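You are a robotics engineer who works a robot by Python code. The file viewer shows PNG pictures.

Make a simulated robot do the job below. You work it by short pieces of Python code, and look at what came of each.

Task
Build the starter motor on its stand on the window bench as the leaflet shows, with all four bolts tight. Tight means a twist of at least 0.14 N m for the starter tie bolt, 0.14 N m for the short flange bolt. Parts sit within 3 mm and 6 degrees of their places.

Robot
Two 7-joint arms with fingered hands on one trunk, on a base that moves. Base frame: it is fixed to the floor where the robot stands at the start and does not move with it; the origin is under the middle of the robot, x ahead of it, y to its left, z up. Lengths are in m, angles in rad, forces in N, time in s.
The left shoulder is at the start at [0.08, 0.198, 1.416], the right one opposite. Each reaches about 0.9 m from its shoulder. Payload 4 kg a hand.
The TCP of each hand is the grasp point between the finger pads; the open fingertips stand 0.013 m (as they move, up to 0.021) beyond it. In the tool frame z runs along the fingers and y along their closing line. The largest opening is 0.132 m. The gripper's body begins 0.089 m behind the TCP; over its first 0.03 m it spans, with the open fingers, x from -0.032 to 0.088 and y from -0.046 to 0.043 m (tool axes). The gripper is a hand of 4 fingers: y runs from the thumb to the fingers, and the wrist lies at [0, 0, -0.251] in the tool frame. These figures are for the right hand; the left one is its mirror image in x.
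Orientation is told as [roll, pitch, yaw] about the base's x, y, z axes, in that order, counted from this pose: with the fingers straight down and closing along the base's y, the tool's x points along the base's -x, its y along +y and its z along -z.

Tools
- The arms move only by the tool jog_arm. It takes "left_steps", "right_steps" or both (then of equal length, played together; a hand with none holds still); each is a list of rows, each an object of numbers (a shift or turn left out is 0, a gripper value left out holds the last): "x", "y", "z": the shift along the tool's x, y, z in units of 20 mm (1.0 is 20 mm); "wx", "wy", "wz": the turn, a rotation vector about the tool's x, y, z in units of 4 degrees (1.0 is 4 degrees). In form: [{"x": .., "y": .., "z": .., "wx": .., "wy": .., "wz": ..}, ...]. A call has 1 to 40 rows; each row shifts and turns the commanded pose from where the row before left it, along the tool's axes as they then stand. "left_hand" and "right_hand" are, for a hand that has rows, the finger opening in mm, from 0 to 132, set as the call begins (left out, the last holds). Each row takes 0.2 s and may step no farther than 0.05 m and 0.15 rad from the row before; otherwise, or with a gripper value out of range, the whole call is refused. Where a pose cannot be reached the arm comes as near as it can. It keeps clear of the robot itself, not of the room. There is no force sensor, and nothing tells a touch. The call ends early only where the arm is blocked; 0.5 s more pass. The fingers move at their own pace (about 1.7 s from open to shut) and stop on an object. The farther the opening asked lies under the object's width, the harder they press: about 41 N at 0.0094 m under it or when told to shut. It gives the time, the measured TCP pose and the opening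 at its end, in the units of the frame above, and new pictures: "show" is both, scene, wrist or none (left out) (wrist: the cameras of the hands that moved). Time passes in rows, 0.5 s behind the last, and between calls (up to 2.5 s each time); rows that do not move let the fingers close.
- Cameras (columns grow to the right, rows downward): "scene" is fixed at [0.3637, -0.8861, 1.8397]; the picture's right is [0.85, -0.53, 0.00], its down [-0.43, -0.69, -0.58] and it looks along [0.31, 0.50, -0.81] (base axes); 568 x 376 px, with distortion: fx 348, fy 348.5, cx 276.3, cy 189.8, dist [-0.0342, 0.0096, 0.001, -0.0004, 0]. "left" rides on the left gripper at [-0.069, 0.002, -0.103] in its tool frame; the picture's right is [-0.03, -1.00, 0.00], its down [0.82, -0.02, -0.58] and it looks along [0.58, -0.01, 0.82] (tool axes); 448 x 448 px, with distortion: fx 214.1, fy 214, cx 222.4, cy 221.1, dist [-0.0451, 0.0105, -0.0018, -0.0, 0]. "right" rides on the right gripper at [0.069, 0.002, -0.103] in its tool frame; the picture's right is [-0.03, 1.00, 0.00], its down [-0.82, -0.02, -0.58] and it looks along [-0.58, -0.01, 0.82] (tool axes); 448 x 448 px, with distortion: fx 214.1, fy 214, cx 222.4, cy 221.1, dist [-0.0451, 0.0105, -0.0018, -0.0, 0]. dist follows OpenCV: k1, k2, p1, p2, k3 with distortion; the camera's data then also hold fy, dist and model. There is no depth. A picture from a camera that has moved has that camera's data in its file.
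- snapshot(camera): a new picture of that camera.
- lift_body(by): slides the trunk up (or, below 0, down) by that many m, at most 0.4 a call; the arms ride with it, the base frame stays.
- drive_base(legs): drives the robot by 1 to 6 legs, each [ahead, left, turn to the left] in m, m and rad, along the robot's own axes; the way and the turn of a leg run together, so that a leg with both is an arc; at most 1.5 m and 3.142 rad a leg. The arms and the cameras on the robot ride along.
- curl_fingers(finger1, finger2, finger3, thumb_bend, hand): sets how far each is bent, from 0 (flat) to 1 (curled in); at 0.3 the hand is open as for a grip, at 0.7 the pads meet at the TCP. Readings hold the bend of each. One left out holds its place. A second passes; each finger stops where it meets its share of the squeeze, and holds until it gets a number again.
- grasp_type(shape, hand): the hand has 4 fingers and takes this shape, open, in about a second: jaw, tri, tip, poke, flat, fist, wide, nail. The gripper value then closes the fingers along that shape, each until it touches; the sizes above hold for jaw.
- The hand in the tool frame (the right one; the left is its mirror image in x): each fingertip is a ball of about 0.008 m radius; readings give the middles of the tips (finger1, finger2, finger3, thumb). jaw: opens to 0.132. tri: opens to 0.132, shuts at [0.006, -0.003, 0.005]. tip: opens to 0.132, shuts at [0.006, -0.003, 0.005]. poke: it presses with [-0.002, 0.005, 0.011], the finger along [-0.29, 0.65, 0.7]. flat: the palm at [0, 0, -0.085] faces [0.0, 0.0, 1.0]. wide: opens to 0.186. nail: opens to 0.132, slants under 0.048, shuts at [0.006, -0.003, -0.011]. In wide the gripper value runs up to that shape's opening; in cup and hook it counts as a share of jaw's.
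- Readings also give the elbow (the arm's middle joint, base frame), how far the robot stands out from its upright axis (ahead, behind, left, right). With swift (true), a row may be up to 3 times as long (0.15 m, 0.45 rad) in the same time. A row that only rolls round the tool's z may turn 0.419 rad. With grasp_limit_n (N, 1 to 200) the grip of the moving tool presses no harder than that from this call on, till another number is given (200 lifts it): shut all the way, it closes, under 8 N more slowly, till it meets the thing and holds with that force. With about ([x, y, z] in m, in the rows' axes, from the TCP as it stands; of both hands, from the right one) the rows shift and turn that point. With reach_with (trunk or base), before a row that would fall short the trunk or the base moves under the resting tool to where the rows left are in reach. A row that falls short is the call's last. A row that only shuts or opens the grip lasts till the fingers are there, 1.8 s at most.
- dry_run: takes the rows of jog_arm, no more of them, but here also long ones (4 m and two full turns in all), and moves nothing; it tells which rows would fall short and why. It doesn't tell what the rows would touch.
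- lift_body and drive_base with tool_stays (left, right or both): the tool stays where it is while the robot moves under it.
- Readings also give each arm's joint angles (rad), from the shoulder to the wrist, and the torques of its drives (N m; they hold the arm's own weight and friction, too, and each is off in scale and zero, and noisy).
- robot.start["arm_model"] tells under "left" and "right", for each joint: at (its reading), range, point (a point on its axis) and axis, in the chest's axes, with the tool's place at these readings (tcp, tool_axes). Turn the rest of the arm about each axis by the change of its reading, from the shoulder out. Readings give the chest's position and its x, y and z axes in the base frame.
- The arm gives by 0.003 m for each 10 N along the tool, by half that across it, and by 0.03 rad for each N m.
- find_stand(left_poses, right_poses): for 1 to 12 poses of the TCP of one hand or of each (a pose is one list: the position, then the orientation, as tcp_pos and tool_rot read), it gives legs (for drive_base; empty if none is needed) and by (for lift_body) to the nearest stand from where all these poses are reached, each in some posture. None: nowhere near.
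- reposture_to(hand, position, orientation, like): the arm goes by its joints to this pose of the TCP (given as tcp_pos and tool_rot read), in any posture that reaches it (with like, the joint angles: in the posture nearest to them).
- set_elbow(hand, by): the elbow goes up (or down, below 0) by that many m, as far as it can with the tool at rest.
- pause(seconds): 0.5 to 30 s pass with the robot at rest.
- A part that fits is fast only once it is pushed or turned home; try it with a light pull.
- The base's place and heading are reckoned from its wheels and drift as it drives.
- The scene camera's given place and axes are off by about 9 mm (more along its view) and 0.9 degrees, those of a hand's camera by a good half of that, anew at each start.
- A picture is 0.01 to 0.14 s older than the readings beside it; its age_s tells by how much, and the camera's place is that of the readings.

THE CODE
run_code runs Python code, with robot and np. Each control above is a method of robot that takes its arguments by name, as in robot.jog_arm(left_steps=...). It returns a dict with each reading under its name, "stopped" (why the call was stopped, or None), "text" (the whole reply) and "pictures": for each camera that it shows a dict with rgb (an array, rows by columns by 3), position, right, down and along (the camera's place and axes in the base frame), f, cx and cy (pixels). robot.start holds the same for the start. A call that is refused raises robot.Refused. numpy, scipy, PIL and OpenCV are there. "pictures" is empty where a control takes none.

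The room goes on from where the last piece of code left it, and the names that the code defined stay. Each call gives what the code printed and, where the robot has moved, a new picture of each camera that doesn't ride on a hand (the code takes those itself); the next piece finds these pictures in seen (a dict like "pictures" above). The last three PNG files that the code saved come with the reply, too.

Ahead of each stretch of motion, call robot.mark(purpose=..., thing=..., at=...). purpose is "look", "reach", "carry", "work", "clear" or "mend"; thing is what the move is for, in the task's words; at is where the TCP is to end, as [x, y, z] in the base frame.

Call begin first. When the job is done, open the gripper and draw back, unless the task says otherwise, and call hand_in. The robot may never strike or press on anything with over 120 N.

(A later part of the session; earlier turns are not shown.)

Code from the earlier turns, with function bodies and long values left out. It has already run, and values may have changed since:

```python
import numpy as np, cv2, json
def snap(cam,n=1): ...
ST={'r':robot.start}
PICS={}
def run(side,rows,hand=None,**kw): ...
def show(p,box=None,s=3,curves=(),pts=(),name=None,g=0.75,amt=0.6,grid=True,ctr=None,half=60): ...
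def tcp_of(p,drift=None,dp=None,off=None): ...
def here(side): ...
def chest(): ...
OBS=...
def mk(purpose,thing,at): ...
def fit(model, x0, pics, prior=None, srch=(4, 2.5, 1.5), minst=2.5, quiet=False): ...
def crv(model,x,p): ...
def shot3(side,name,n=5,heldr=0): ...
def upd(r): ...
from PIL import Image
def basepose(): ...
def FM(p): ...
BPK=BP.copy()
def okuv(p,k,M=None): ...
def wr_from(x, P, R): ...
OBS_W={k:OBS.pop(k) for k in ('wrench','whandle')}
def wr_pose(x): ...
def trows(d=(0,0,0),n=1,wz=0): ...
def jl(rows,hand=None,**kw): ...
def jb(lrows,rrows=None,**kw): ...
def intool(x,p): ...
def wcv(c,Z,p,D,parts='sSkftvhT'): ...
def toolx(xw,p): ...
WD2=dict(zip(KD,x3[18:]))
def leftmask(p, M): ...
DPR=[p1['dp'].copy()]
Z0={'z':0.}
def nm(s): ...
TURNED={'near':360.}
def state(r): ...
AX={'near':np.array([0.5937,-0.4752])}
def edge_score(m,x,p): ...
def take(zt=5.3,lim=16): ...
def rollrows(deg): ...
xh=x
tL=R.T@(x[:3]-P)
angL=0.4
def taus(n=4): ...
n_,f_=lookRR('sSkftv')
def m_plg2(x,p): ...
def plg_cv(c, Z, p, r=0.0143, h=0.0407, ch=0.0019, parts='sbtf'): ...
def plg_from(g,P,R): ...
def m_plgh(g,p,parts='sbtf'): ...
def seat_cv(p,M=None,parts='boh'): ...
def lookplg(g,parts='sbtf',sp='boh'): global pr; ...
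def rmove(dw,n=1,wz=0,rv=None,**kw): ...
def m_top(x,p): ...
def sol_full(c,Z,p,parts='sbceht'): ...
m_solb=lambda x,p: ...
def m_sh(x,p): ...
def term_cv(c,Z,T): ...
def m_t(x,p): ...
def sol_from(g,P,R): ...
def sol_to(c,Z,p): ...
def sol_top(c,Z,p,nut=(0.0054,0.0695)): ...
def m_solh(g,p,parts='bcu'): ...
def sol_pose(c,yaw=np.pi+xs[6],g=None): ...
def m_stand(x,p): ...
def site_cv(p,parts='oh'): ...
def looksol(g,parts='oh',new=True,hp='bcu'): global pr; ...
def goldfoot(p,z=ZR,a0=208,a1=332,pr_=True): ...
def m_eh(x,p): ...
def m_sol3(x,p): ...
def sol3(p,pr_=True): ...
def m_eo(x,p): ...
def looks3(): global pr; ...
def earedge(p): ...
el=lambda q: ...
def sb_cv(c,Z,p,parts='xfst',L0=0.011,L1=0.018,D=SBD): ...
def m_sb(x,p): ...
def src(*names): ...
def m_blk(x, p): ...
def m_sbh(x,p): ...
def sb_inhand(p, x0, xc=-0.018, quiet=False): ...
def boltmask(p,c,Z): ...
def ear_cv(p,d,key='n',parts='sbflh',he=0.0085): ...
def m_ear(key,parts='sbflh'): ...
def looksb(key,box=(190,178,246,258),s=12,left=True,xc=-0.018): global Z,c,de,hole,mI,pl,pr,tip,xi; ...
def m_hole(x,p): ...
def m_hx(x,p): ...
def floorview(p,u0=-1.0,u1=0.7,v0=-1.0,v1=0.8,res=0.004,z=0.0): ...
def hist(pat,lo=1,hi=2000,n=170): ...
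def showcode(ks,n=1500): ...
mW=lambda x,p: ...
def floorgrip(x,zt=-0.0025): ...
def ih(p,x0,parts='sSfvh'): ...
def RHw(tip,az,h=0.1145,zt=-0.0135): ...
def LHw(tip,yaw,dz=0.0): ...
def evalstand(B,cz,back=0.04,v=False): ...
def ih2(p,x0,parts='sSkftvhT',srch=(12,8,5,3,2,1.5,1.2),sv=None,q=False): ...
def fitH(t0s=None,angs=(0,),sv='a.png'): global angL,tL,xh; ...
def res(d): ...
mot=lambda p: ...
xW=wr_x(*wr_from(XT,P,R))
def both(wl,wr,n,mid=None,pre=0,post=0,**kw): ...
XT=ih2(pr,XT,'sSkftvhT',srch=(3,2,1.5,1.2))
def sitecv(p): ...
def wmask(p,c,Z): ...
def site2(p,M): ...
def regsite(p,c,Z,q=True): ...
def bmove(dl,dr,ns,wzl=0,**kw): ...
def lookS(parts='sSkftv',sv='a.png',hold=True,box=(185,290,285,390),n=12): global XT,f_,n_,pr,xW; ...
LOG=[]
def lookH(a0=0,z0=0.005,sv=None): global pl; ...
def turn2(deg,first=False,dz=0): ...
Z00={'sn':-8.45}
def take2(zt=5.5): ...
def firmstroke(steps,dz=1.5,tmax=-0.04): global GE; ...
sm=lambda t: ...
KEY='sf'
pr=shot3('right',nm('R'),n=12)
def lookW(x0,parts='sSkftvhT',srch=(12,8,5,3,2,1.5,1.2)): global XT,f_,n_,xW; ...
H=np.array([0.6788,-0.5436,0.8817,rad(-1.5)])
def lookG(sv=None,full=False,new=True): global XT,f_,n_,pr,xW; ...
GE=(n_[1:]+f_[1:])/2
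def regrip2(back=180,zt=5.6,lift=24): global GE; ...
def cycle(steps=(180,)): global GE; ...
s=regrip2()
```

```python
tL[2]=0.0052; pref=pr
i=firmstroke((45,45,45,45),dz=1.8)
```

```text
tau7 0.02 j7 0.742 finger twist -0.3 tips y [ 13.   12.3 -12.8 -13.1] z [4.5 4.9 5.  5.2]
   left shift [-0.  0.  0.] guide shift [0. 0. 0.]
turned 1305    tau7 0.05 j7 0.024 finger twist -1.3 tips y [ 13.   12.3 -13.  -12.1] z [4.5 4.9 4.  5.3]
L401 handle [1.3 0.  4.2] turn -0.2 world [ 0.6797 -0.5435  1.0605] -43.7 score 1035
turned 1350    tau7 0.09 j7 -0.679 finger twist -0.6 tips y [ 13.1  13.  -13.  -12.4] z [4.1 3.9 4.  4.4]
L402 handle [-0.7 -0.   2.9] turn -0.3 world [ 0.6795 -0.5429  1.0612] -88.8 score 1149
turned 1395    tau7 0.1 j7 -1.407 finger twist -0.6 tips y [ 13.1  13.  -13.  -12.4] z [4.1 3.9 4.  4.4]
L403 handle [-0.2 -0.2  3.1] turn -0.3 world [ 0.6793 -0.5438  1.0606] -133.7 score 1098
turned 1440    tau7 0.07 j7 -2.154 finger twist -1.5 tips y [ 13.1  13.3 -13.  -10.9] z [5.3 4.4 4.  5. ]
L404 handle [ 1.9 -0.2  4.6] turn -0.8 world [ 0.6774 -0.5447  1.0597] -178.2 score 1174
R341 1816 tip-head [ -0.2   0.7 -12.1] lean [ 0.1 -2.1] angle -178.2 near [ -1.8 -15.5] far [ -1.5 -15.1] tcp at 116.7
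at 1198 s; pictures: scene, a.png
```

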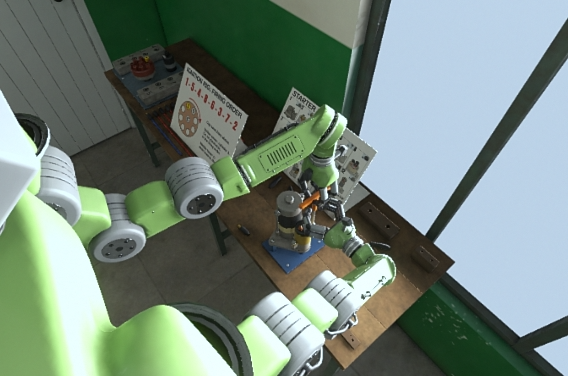

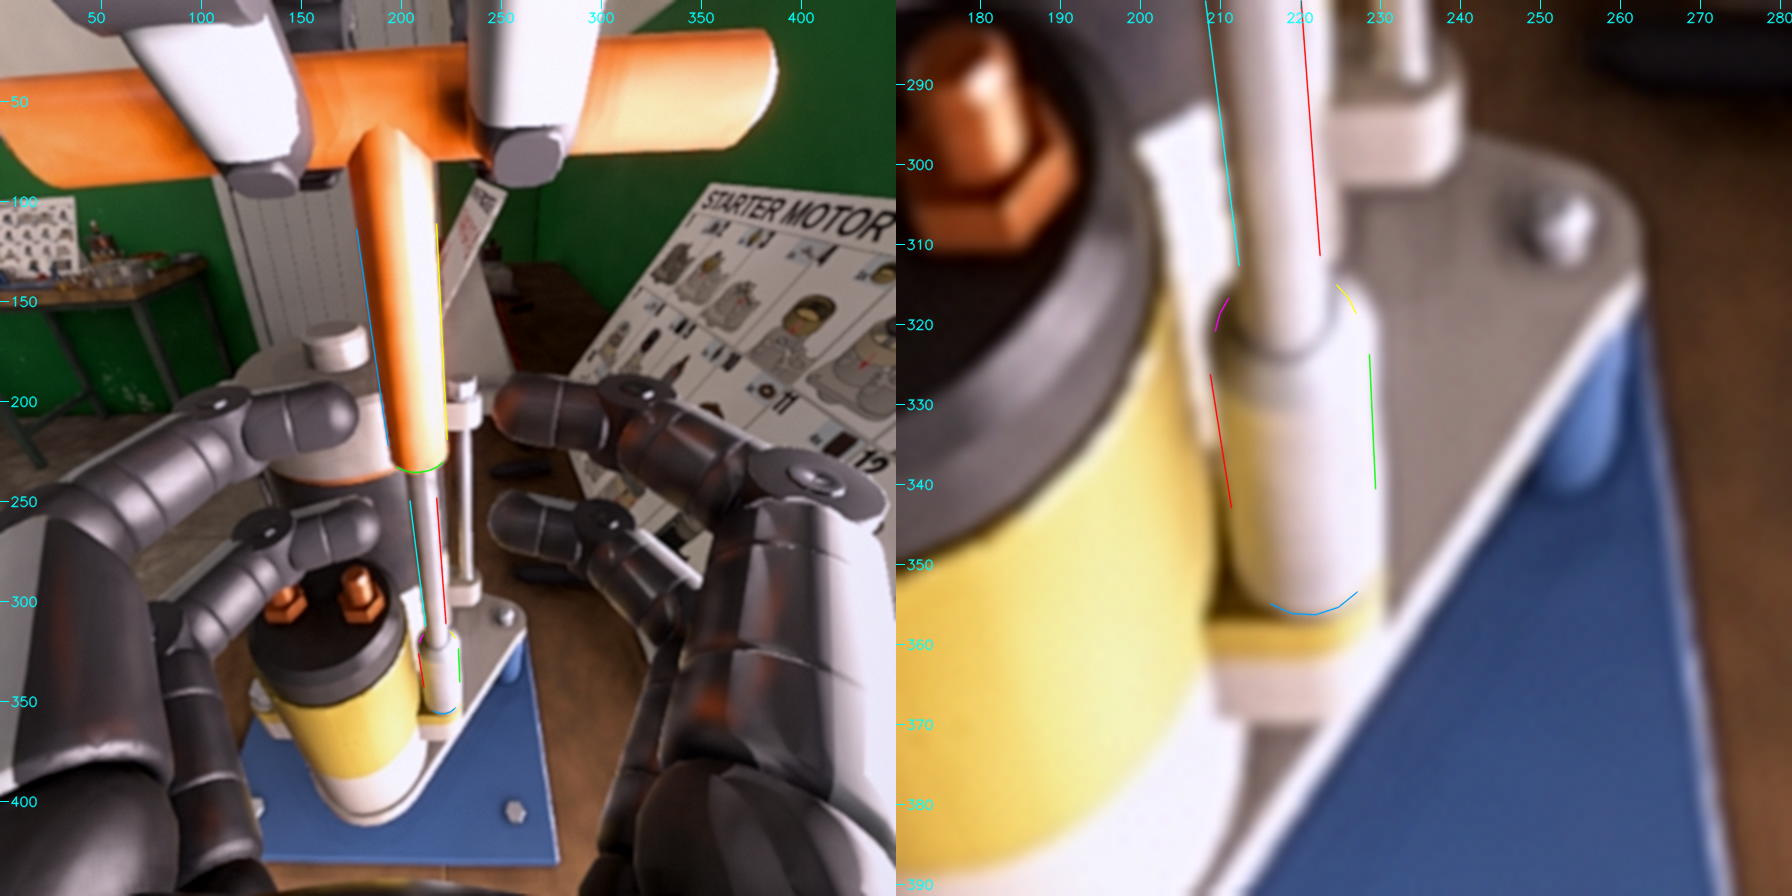

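```python
s=regrip2(zt=5.8); assert s>800
print(here('left')[0]); tL[2]=(tL[2]+here('left')[0][2]-1.0595)/2
i=firmstroke((45,45,30,30,30),dz=1.5)
```

```text
right tips [ 10.    8.3 -12.4 -16.2] [-10.9 -10.5 -10.7 -11.3]
L405 handle [0.9 2.7 5.7] turn -1.1 world [ 0.6784 -0.544   1.059 ] 2.0 score 1268
[ 0.6774 -0.5413  1.0647]
   take shift [0.  2.4 0. ] 0
   tau7 0.07 j7 0.728 finger twist 1.1 tips y [ 12.5  13.3 -12.9 -13.5] z [5.7 5.4 5.1 4.2]
   left shift [0.4 1.  0. ] guide shift [0. 0. 0.]
turned 1485    tau7 -0.02 j7 0.017 finger twist -3.3 tips y [ 14.2  12.6 -14.5 -11.9] z [4.6 3.8 4.1 3.9]
L406 handle [-0.2 -0.1  4.5] turn -3.3 world [ 0.6781 -0.5423  1.0606] -40.5 score 1248
turned 1530    tau7 -0.07 j7 -0.698 finger twist -5.6 tips y [ 14.2  11.  -14.5 -10.7] z [4.6 3.8 4.1 4.1]
L407 handle [-0.1 -0.2  4.2] turn -5.8 world [ 0.6799 -0.5425  1.0603] -82.7 score 1182
R342 1856 tip-head [ -0.2   0.6 -11.3] lean [ 0.6 -1.4] angle -82.7 near [ -0.8 -13.8] far [ -0.9 -13.9] tcp at 116.0
at 1209 s; pictures: scene, a.png
```

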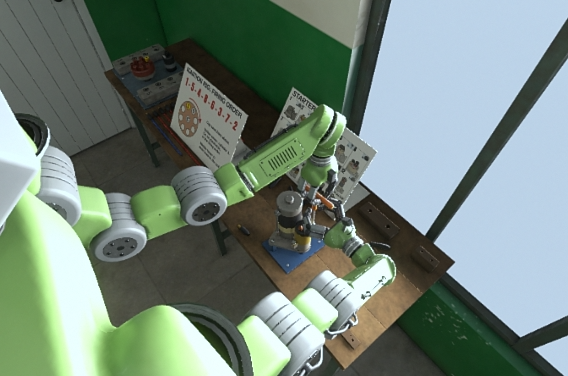

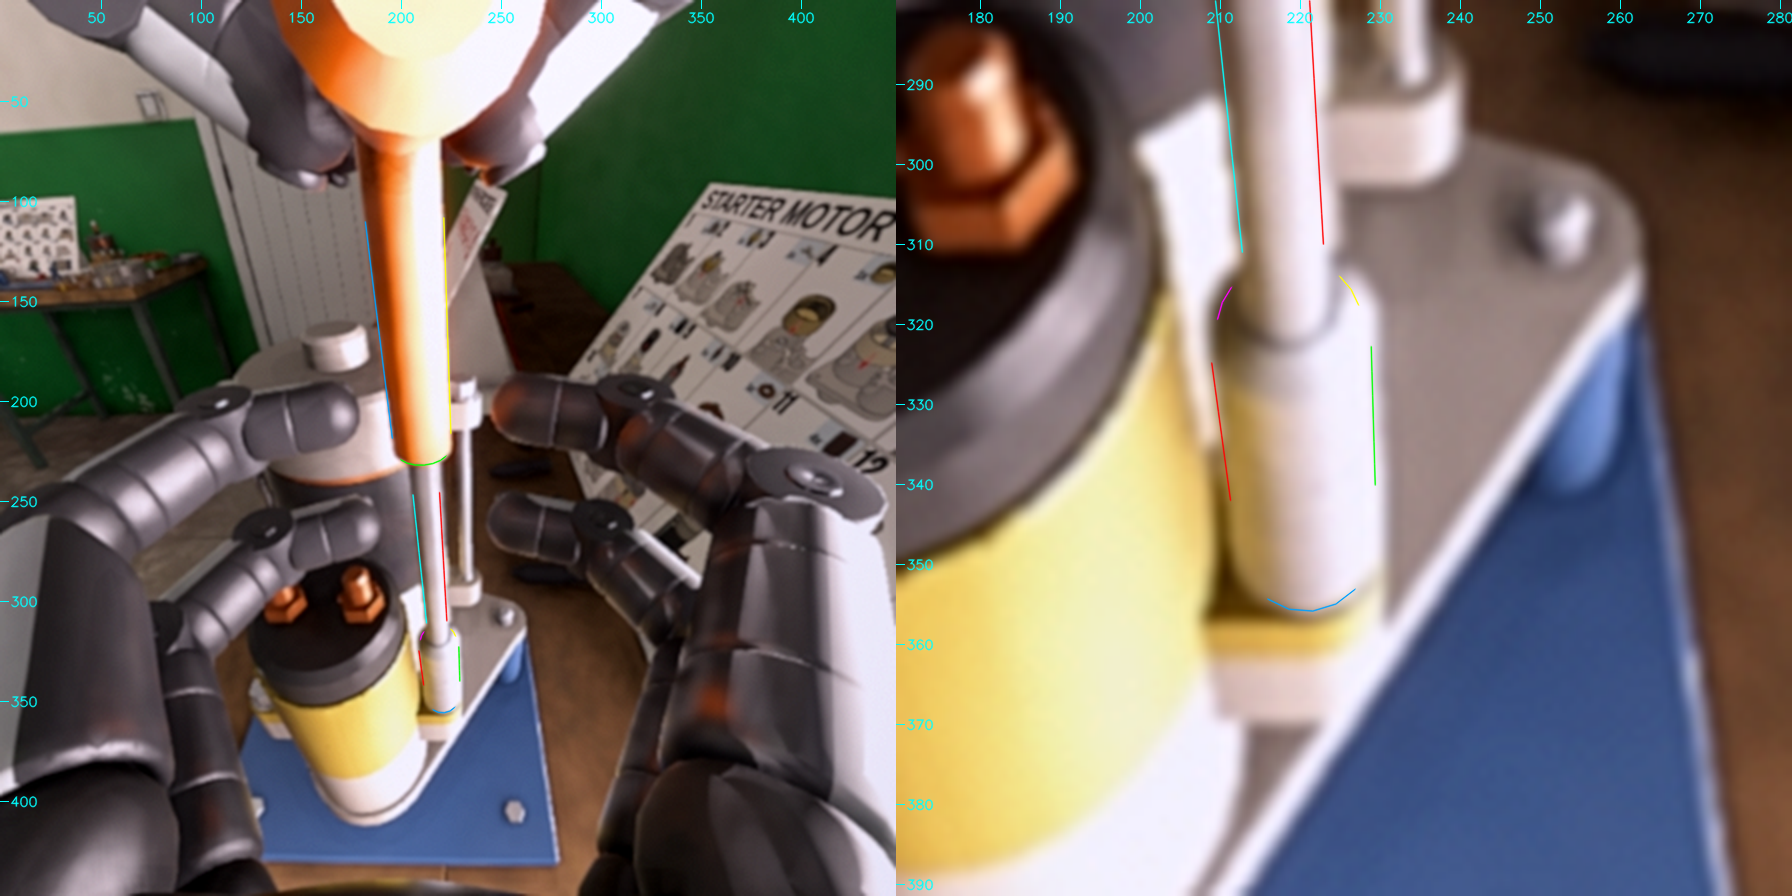

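```python
tau,tw=turn2(20); s=lookH(-7,z0=tL[2]); v=taus(2); print(v[:,6],tau)
```

```text
turned 1550    tau7 -0.14 j7 -1.016 finger twist -5.4 tips y [ 14.6  11.  -14.3 -11.1] z [4.5 3.8 5.4 3.8]
L408 handle [-0.2 -0.2  4. ] turn -7.2 world [ 0.6786 -0.543   1.0604] -101.3 score 1219
tau7 [-0.15 -0.13] mean -0.14
[-0.15 -0.13] -0.14
at 1211 s; pictures: scene
```

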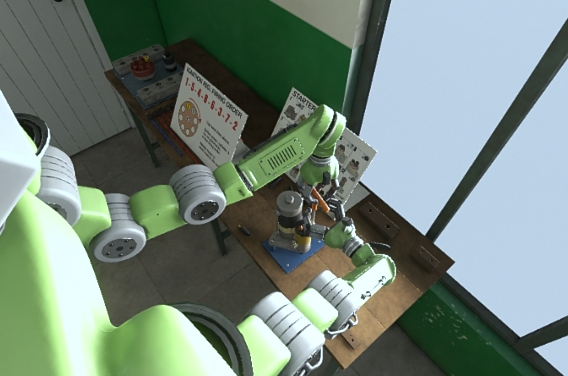

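```python
a0=xh[3]
mk('clear','wrench off the far short flange bolt',here('left')[0]+[0,0,0.016])
r=jl(rollrows(-7.0)); state(r); s=lookH(-2,z0=tL[2]); print('handle went back',np.degrees(xh[3]-a0).round(1)); tq0=np.array(r['left_joint torques'])
assert -0.0<r['left_joint torques'][6]<0.18
r=bmove([(0.7,0,12)],[(0.5,0,10)],[3]); state(r); print((np.array(r['left_joint torques'])-tq0).round(2)); s=lookH(-2,z0=tL[2]); lookG('a.png')
```

```text
tau7 0.0 j7 -0.915 finger twist -2.9 tips y [ 14.   12.8 -13.8 -11.3] z [5.1 4.4 5.3 4.4]
L409 handle [ 0.1 -0.1  4.2] turn -2.5 world [ 0.6793 -0.5423  1.0602] -99.4 score 1297
handle went back 1.9
Traceback (most recent call last):
  File "code937", line 4, in <module>
    assert -0.0<r['left_joint torques'][6]<0.18
           ^^^^^^^^^^^^^^^^^^^^^^^^^^^^^^^^^^^^
AssertionError
at 1211 s; pictures: scene
```

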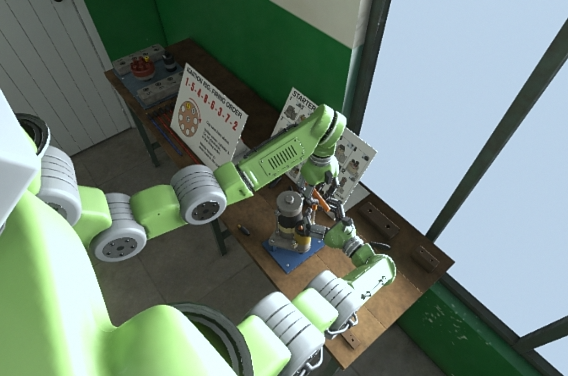

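```python
r=jb([dict(wz=-2.6/4),Z0]+trows(here('left')[1].T@np.array([0.7,0,12.]),3),[Z0,Z0]+trows(here('right')[1].T@np.array([0.5,0,10.]),3)); state(r); print((np.array(r['left_joint torques'])-tq0).round(2)); s=lookH(-1,z0=tL[2])
lookS('sSkftv',hold=True,box=(170,290,270,390))
```

```text
tau7 0.07 j7 -0.894 finger twist -1.8 tips y [ 13.1  12.8 -13.2 -11.3] z [5.1 4.4 4.1 4.4]
[0.13 1.43 0.31 0.42 0.11 0.03 0.07]
L410 handle [ 0.1 -0.1  4.3] turn -1.1 world [ 0.6783 -0.5425  1.0698] -98.3 score 1252
R343 tip-head [ 1.  -0.2 -1.6] lean [ 0.2 -1.1] angle -82.6 near [ -1.3 -13.7] far [ -1.  -13.9] tcp at 117.2
at 1214 s; pictures: scene, a.png
```

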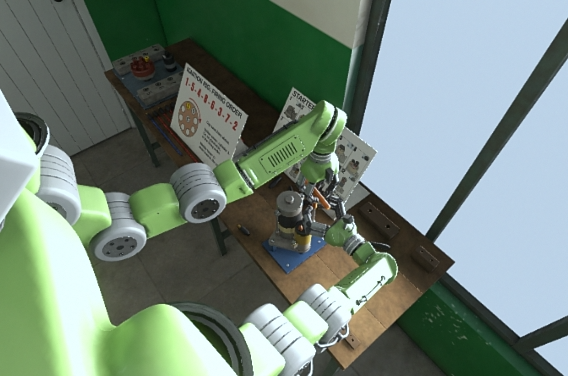

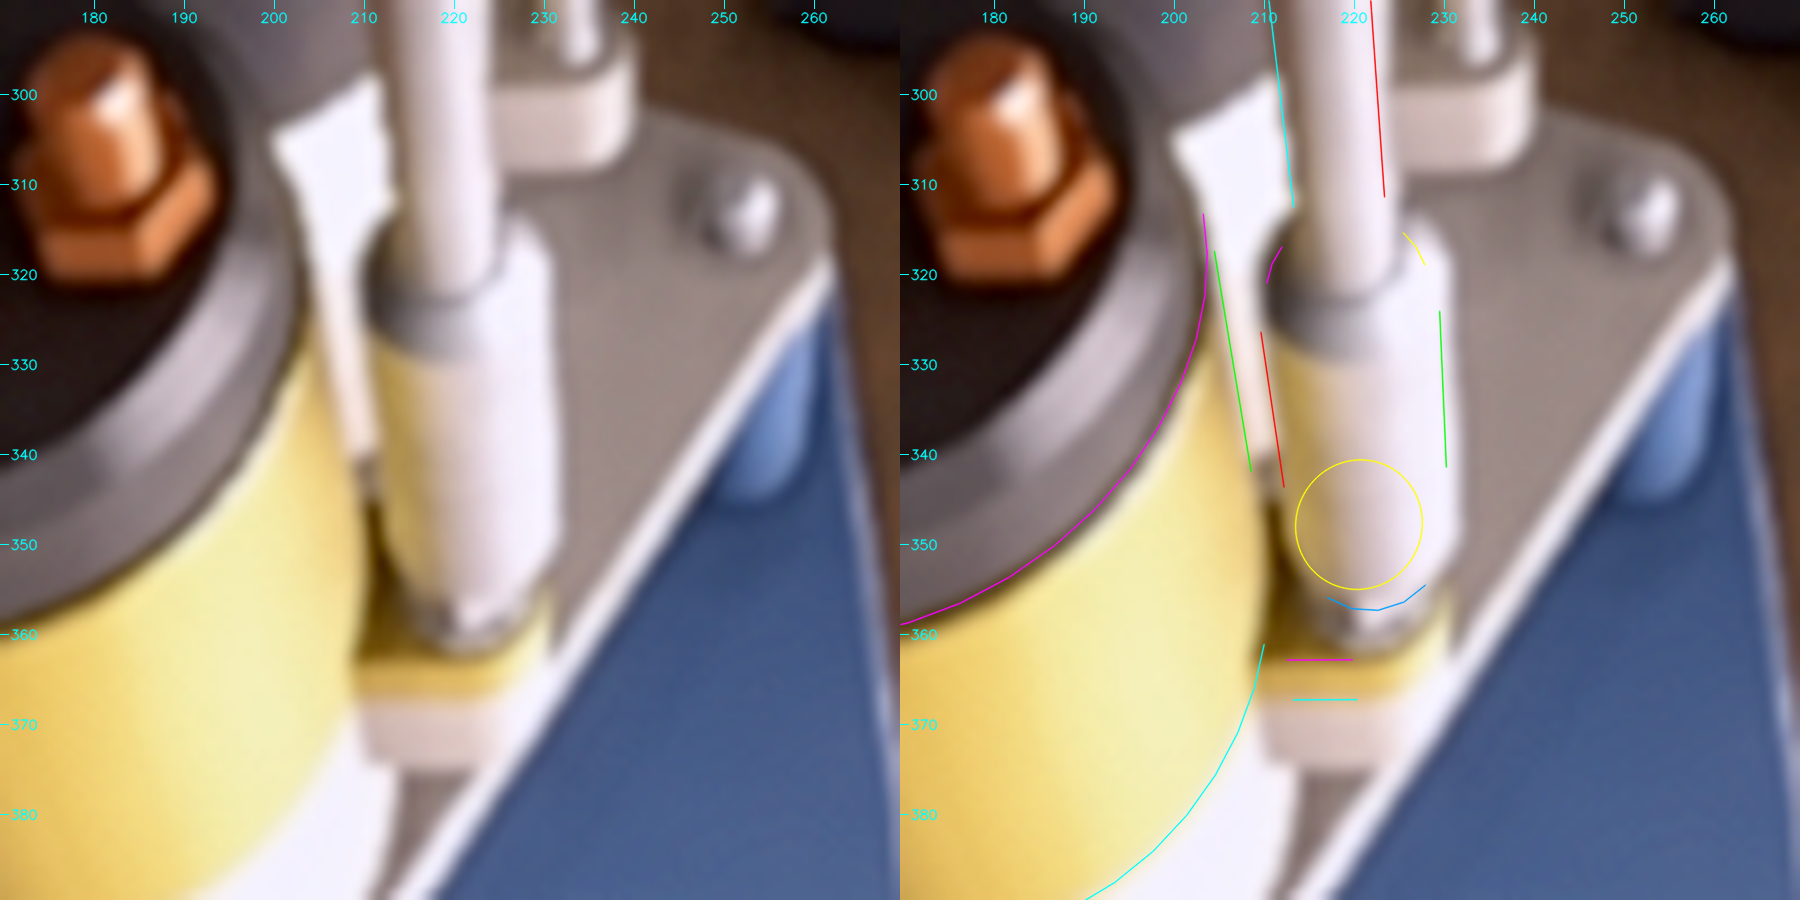

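```python
for n in ('R141','R142','R143','R146','R147','R148','R149','R152','R153','R154','R155','L185','L188','L190','L191'):
    if n in PICS: p=PICS[n]; print(n,p['t'],p['stand'],tcp_of(p)[0].round(3),np.round(p['q'],2))
print(BPK,OBS['card'],OBS_W,chest()[0],basepose()); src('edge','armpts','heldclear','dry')
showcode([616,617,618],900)
Image.fromarray(np.hstack([show(PICS['R142'],s=2,g=0.6),show(PICS['R147'],s=2,g=0.6)])).save('a.png'); Image.fromarray(np.hstack([show(PICS['L185'],s=2,g=0.6),show(PICS['L189'],s=2,g=0.6)])).save('b.png')
```

```text
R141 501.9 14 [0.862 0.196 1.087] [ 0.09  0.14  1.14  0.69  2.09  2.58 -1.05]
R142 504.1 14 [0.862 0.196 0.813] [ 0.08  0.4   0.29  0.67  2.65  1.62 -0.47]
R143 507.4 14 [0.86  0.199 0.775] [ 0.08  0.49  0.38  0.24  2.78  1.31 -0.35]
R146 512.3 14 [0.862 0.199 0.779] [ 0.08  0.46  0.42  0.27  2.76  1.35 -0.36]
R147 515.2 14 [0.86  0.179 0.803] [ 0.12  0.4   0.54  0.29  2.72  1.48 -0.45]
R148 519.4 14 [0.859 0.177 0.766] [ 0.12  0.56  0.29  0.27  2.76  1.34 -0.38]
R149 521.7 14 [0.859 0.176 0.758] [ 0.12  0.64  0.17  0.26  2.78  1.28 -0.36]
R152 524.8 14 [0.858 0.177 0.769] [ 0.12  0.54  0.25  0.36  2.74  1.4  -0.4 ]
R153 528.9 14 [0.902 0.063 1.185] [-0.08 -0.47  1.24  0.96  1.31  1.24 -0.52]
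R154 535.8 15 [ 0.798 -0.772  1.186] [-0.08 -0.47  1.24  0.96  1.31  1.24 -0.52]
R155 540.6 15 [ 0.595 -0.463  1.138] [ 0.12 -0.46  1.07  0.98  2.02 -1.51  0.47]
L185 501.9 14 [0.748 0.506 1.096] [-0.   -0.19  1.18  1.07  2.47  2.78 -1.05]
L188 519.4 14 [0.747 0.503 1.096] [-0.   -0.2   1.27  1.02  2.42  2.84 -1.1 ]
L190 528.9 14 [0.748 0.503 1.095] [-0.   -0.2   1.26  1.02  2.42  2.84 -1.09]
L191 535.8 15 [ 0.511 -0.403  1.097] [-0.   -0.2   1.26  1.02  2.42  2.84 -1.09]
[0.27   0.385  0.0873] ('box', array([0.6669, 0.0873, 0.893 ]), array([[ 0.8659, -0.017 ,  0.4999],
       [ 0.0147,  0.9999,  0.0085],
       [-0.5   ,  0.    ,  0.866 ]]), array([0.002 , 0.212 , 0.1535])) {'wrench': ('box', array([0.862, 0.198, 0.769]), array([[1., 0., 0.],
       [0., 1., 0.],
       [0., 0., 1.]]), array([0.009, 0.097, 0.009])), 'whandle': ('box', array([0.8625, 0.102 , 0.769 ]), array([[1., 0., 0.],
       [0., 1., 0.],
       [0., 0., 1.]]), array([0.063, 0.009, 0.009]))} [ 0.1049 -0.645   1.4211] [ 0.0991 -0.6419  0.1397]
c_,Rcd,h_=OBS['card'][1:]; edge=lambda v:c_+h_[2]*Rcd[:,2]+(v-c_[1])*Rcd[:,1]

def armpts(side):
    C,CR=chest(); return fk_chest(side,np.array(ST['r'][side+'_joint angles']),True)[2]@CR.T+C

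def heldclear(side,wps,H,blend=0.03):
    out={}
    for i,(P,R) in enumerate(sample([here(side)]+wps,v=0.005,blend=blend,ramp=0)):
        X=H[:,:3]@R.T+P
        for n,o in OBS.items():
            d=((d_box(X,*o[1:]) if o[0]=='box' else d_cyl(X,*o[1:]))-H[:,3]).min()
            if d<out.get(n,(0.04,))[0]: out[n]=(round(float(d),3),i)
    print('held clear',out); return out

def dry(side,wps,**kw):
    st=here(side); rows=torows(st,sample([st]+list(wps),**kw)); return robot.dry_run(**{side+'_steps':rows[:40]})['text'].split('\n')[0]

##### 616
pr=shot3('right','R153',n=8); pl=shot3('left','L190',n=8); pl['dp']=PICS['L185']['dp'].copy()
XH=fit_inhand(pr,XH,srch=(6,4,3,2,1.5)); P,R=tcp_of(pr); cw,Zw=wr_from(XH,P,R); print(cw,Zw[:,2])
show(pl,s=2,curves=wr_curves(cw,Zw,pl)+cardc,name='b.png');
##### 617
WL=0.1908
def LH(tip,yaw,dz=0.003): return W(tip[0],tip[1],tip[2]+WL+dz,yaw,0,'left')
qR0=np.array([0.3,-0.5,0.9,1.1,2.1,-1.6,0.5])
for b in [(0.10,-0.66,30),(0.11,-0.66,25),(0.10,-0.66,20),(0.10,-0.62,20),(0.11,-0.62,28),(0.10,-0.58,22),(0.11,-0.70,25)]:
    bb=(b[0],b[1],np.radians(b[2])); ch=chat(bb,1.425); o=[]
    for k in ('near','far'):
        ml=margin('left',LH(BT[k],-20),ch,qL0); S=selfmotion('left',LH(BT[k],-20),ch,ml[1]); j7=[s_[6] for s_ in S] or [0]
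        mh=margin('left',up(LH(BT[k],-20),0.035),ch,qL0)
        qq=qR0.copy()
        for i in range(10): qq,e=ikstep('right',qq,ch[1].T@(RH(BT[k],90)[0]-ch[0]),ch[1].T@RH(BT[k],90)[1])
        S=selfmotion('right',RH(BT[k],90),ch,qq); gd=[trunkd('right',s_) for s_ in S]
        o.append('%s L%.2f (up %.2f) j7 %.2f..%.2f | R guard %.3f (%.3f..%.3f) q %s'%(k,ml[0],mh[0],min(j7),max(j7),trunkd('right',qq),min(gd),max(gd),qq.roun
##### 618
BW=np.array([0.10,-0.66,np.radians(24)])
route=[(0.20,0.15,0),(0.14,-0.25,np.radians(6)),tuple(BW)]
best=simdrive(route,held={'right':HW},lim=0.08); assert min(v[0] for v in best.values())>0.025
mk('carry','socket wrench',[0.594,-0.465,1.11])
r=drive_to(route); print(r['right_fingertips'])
at 1214 s; pictures: a.png, b.png
```

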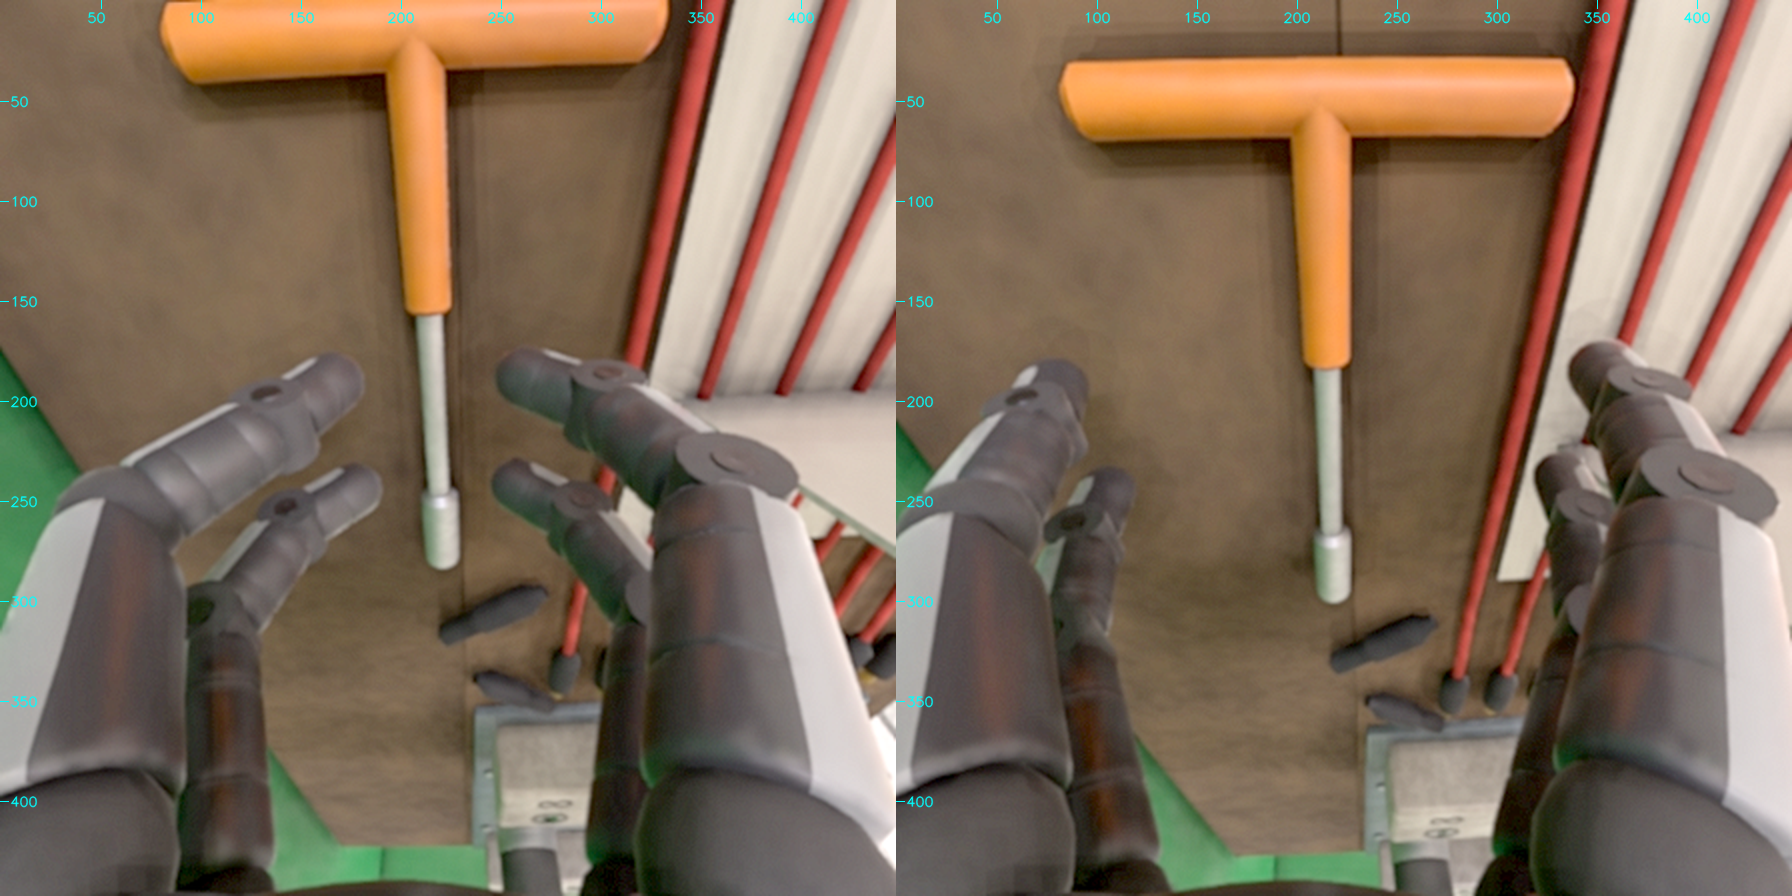

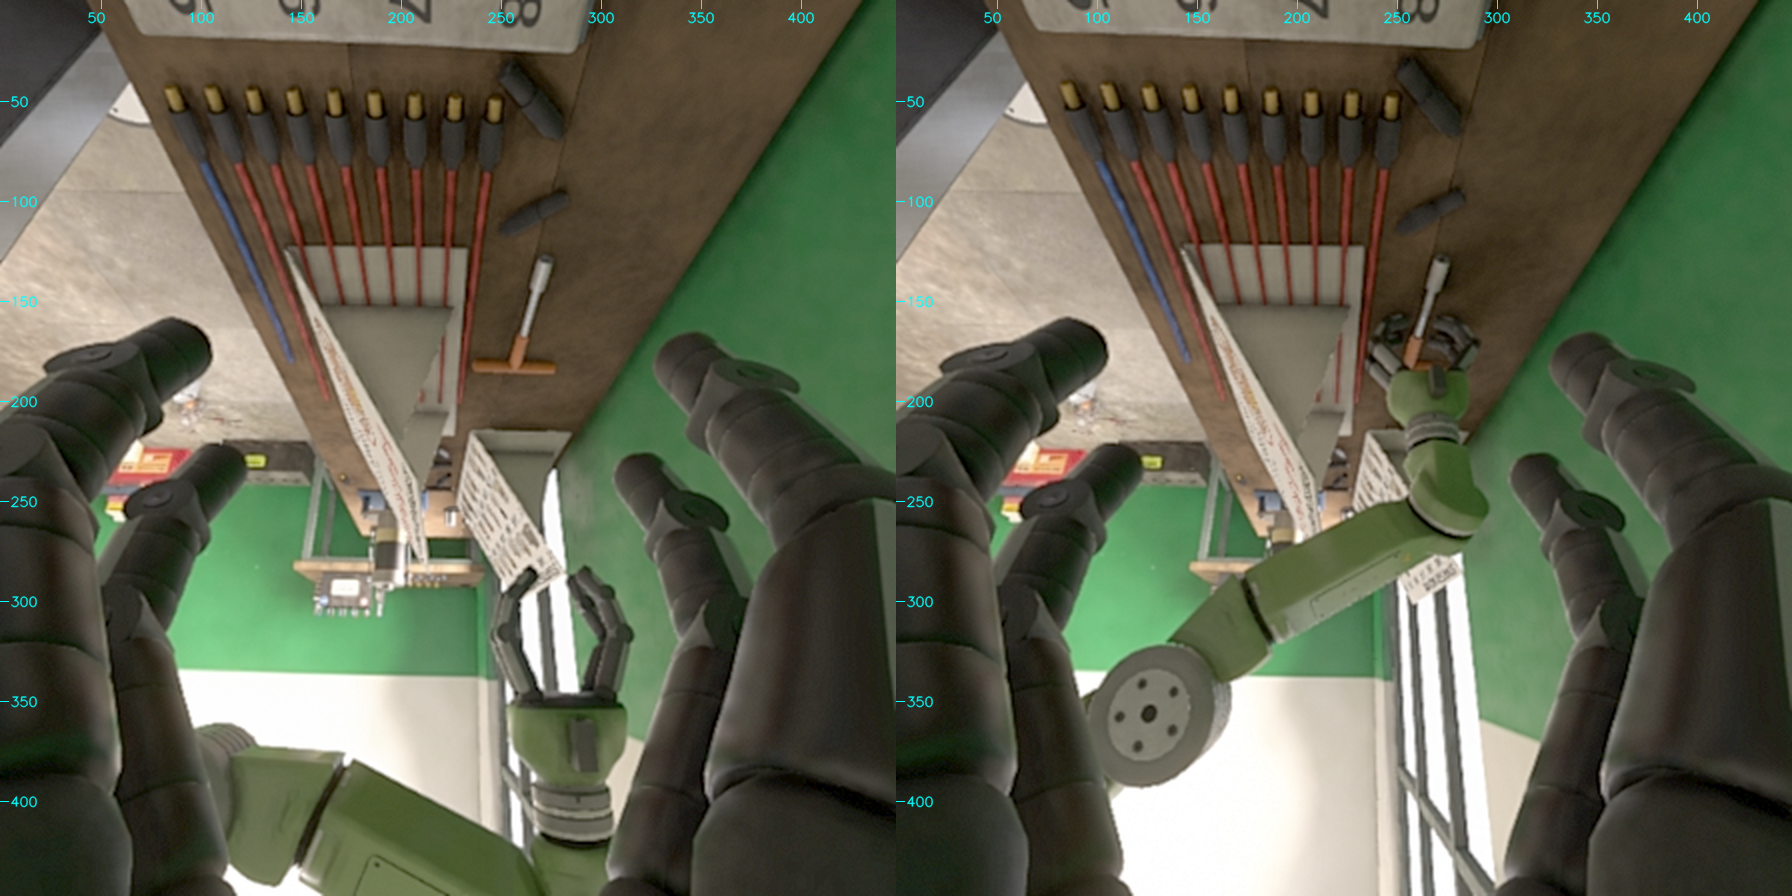

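```python
P,R=here('right'); azR=np.degrees(np.arctan2(R[1,2],R[0,2])); back=azR-90-np.degrees(xh[3]); print(azR,back)
mk('carry','socket wrench',[0.885,0.176,0.758])
d=np.array([4.,-8,3]); RL=here('left')[1]
r=jb(trows(RL.T@d,1,wz=-5)+rollrows(-(back-5)),trows(R.T@(d+[-1,0.5,0]),1)); state(r); s=lookH(-1,z0=tL[2])
pr=shot3('right',nm('R'),n=8); pr['dp']=DPR[0].copy(); P,R=tcp_of(pr)
cands=[ih2(pr,np.array([-0.117,y,z,0,0,0]),q=True) for y in (-0.002,0.002) for z in (-0.0145,)]
mm=lambda x,p:[okuv(p,k,FM(p)) for k in wcv(*wr_from(x,P,R),p,WD2,'sSkftvhT')]
XT=ih2(pr,max(cands,key=lambda x:edge_score(mm,x,pr)),srch=(3,2,1.5,1.2),sv='a.png')
```

```text
90.95513202974438 99.24605589178297
   tau7 0.04 j7 0.674 finger twist -0.5 tips y [ 13.1  12.8 -13.5 -13.2] z [5.1 4.4 5.2 4.3]
L411 handle [-0.3  0.3  4.8] turn -0.1 world [ 0.6826 -0.5522  1.0735] 0.1 score 1172
R344 1215.5 far/near (y,z) [[-1.3, -17.6], [-1.7, -17.4]] tip x -116.1 turn [-1.  -0.3 -0.5] score 2504
a.png R344 box (0, 0, 448, 380) s 3
at 1215 s; pictures: scene, a.png
```

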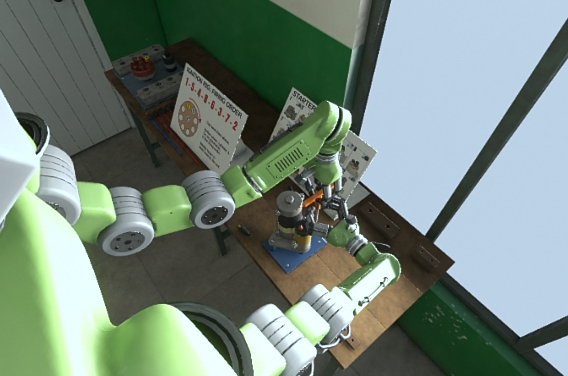

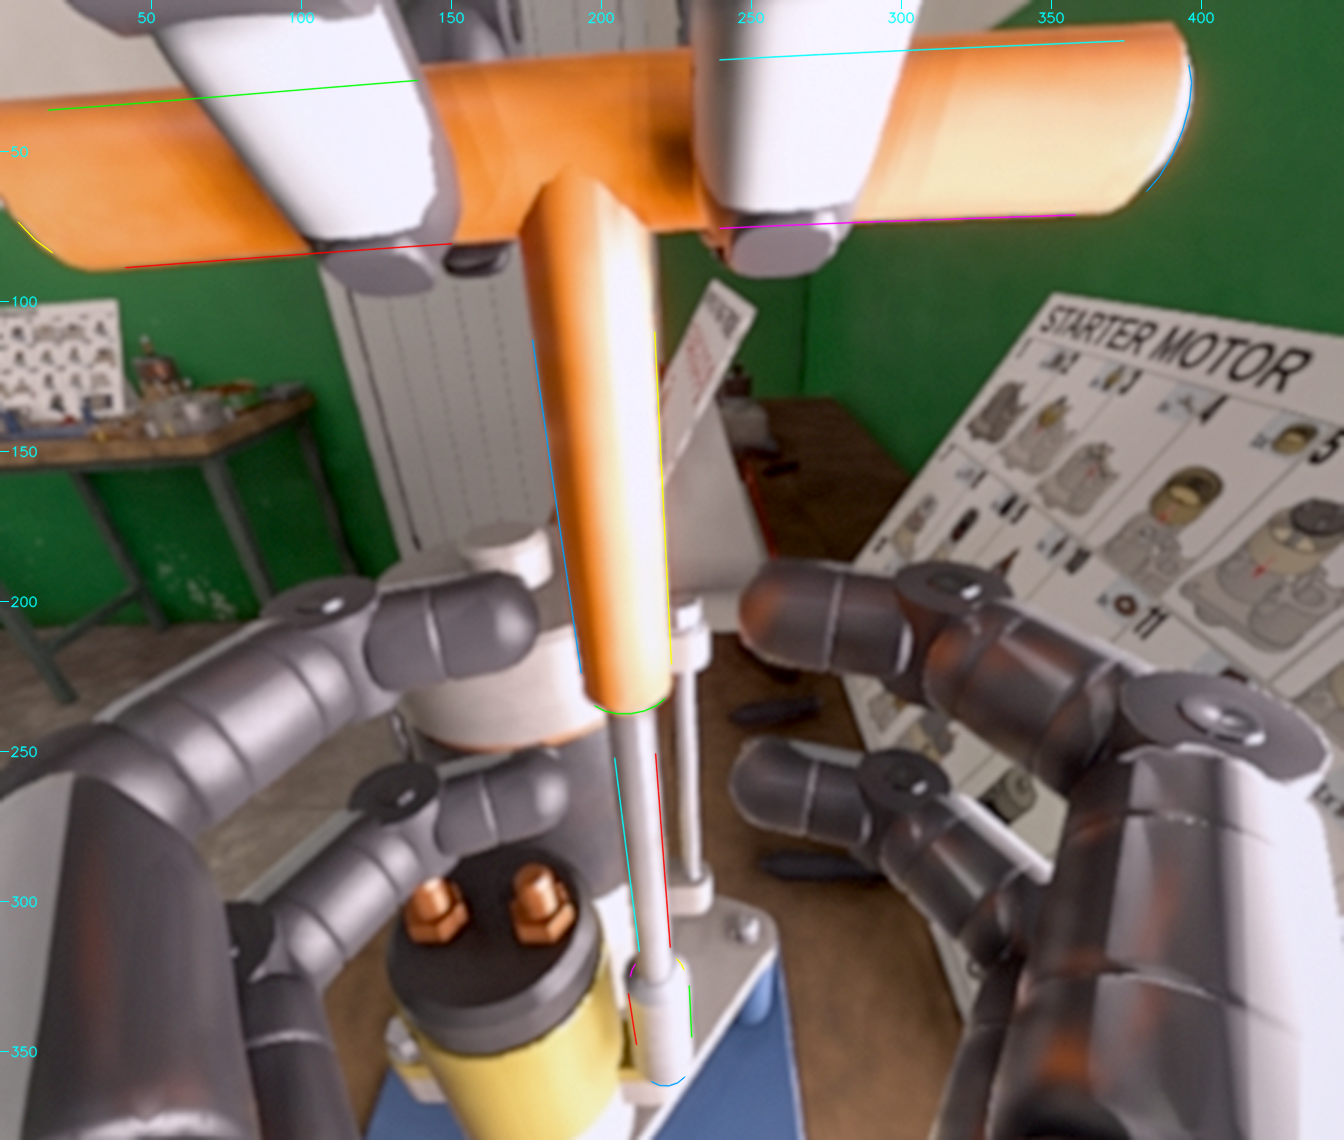

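```python
import linecache
pr=shot3('right',nm('R'),n=8); pr['dp']=DPR[0].copy()
X2=ih2(pr,XT,sv='a.png',srch=(4,3,2,1.5,1.2))
print(XT,X2)
pl=shot3('left',nm('L'),n=4); show(pl,s=2,name='b.png')
ps=snap('scene',4); Image.fromarray(ps['rgb']).resize((1136,752),Image.LANCZOS).save('c.png')
print(here('left'),here('right'),basepose())
```

```text
R345 1215.5 far/near (y,z) [[-1.3, -17.6], [-1.7, -17.4]] tip x -116.1 turn [-1.  -0.3 -0.5] score 2519
a.png R345 box (0, 0, 448, 380) s 3
[-0.1161 -0.0004 -0.0182 -0.0178 -0.0057 -0.0092] [-0.1161 -0.0004 -0.0182 -0.0176 -0.0057 -0.0092]
b.png L412 box (0, 0, 448, 448) s 2
(array([ 0.6828, -0.5519,  1.0782]), array([[ 1.    ,  0.0013, -0.0026],
       [ 0.0013, -1.    , -0.0024],
       [-0.0026,  0.0024, -1.    ]])) (array([ 0.6847, -0.5386,  1.0007]), array([[ 0.0101,  0.9998, -0.0166],
       [-0.0257,  0.0169,  0.9995],
       [ 0.9996, -0.0096,  0.0259]])) [ 0.0991 -0.6419  0.1397]
at 1215 s; pictures: a.png, b.png, c.png
```

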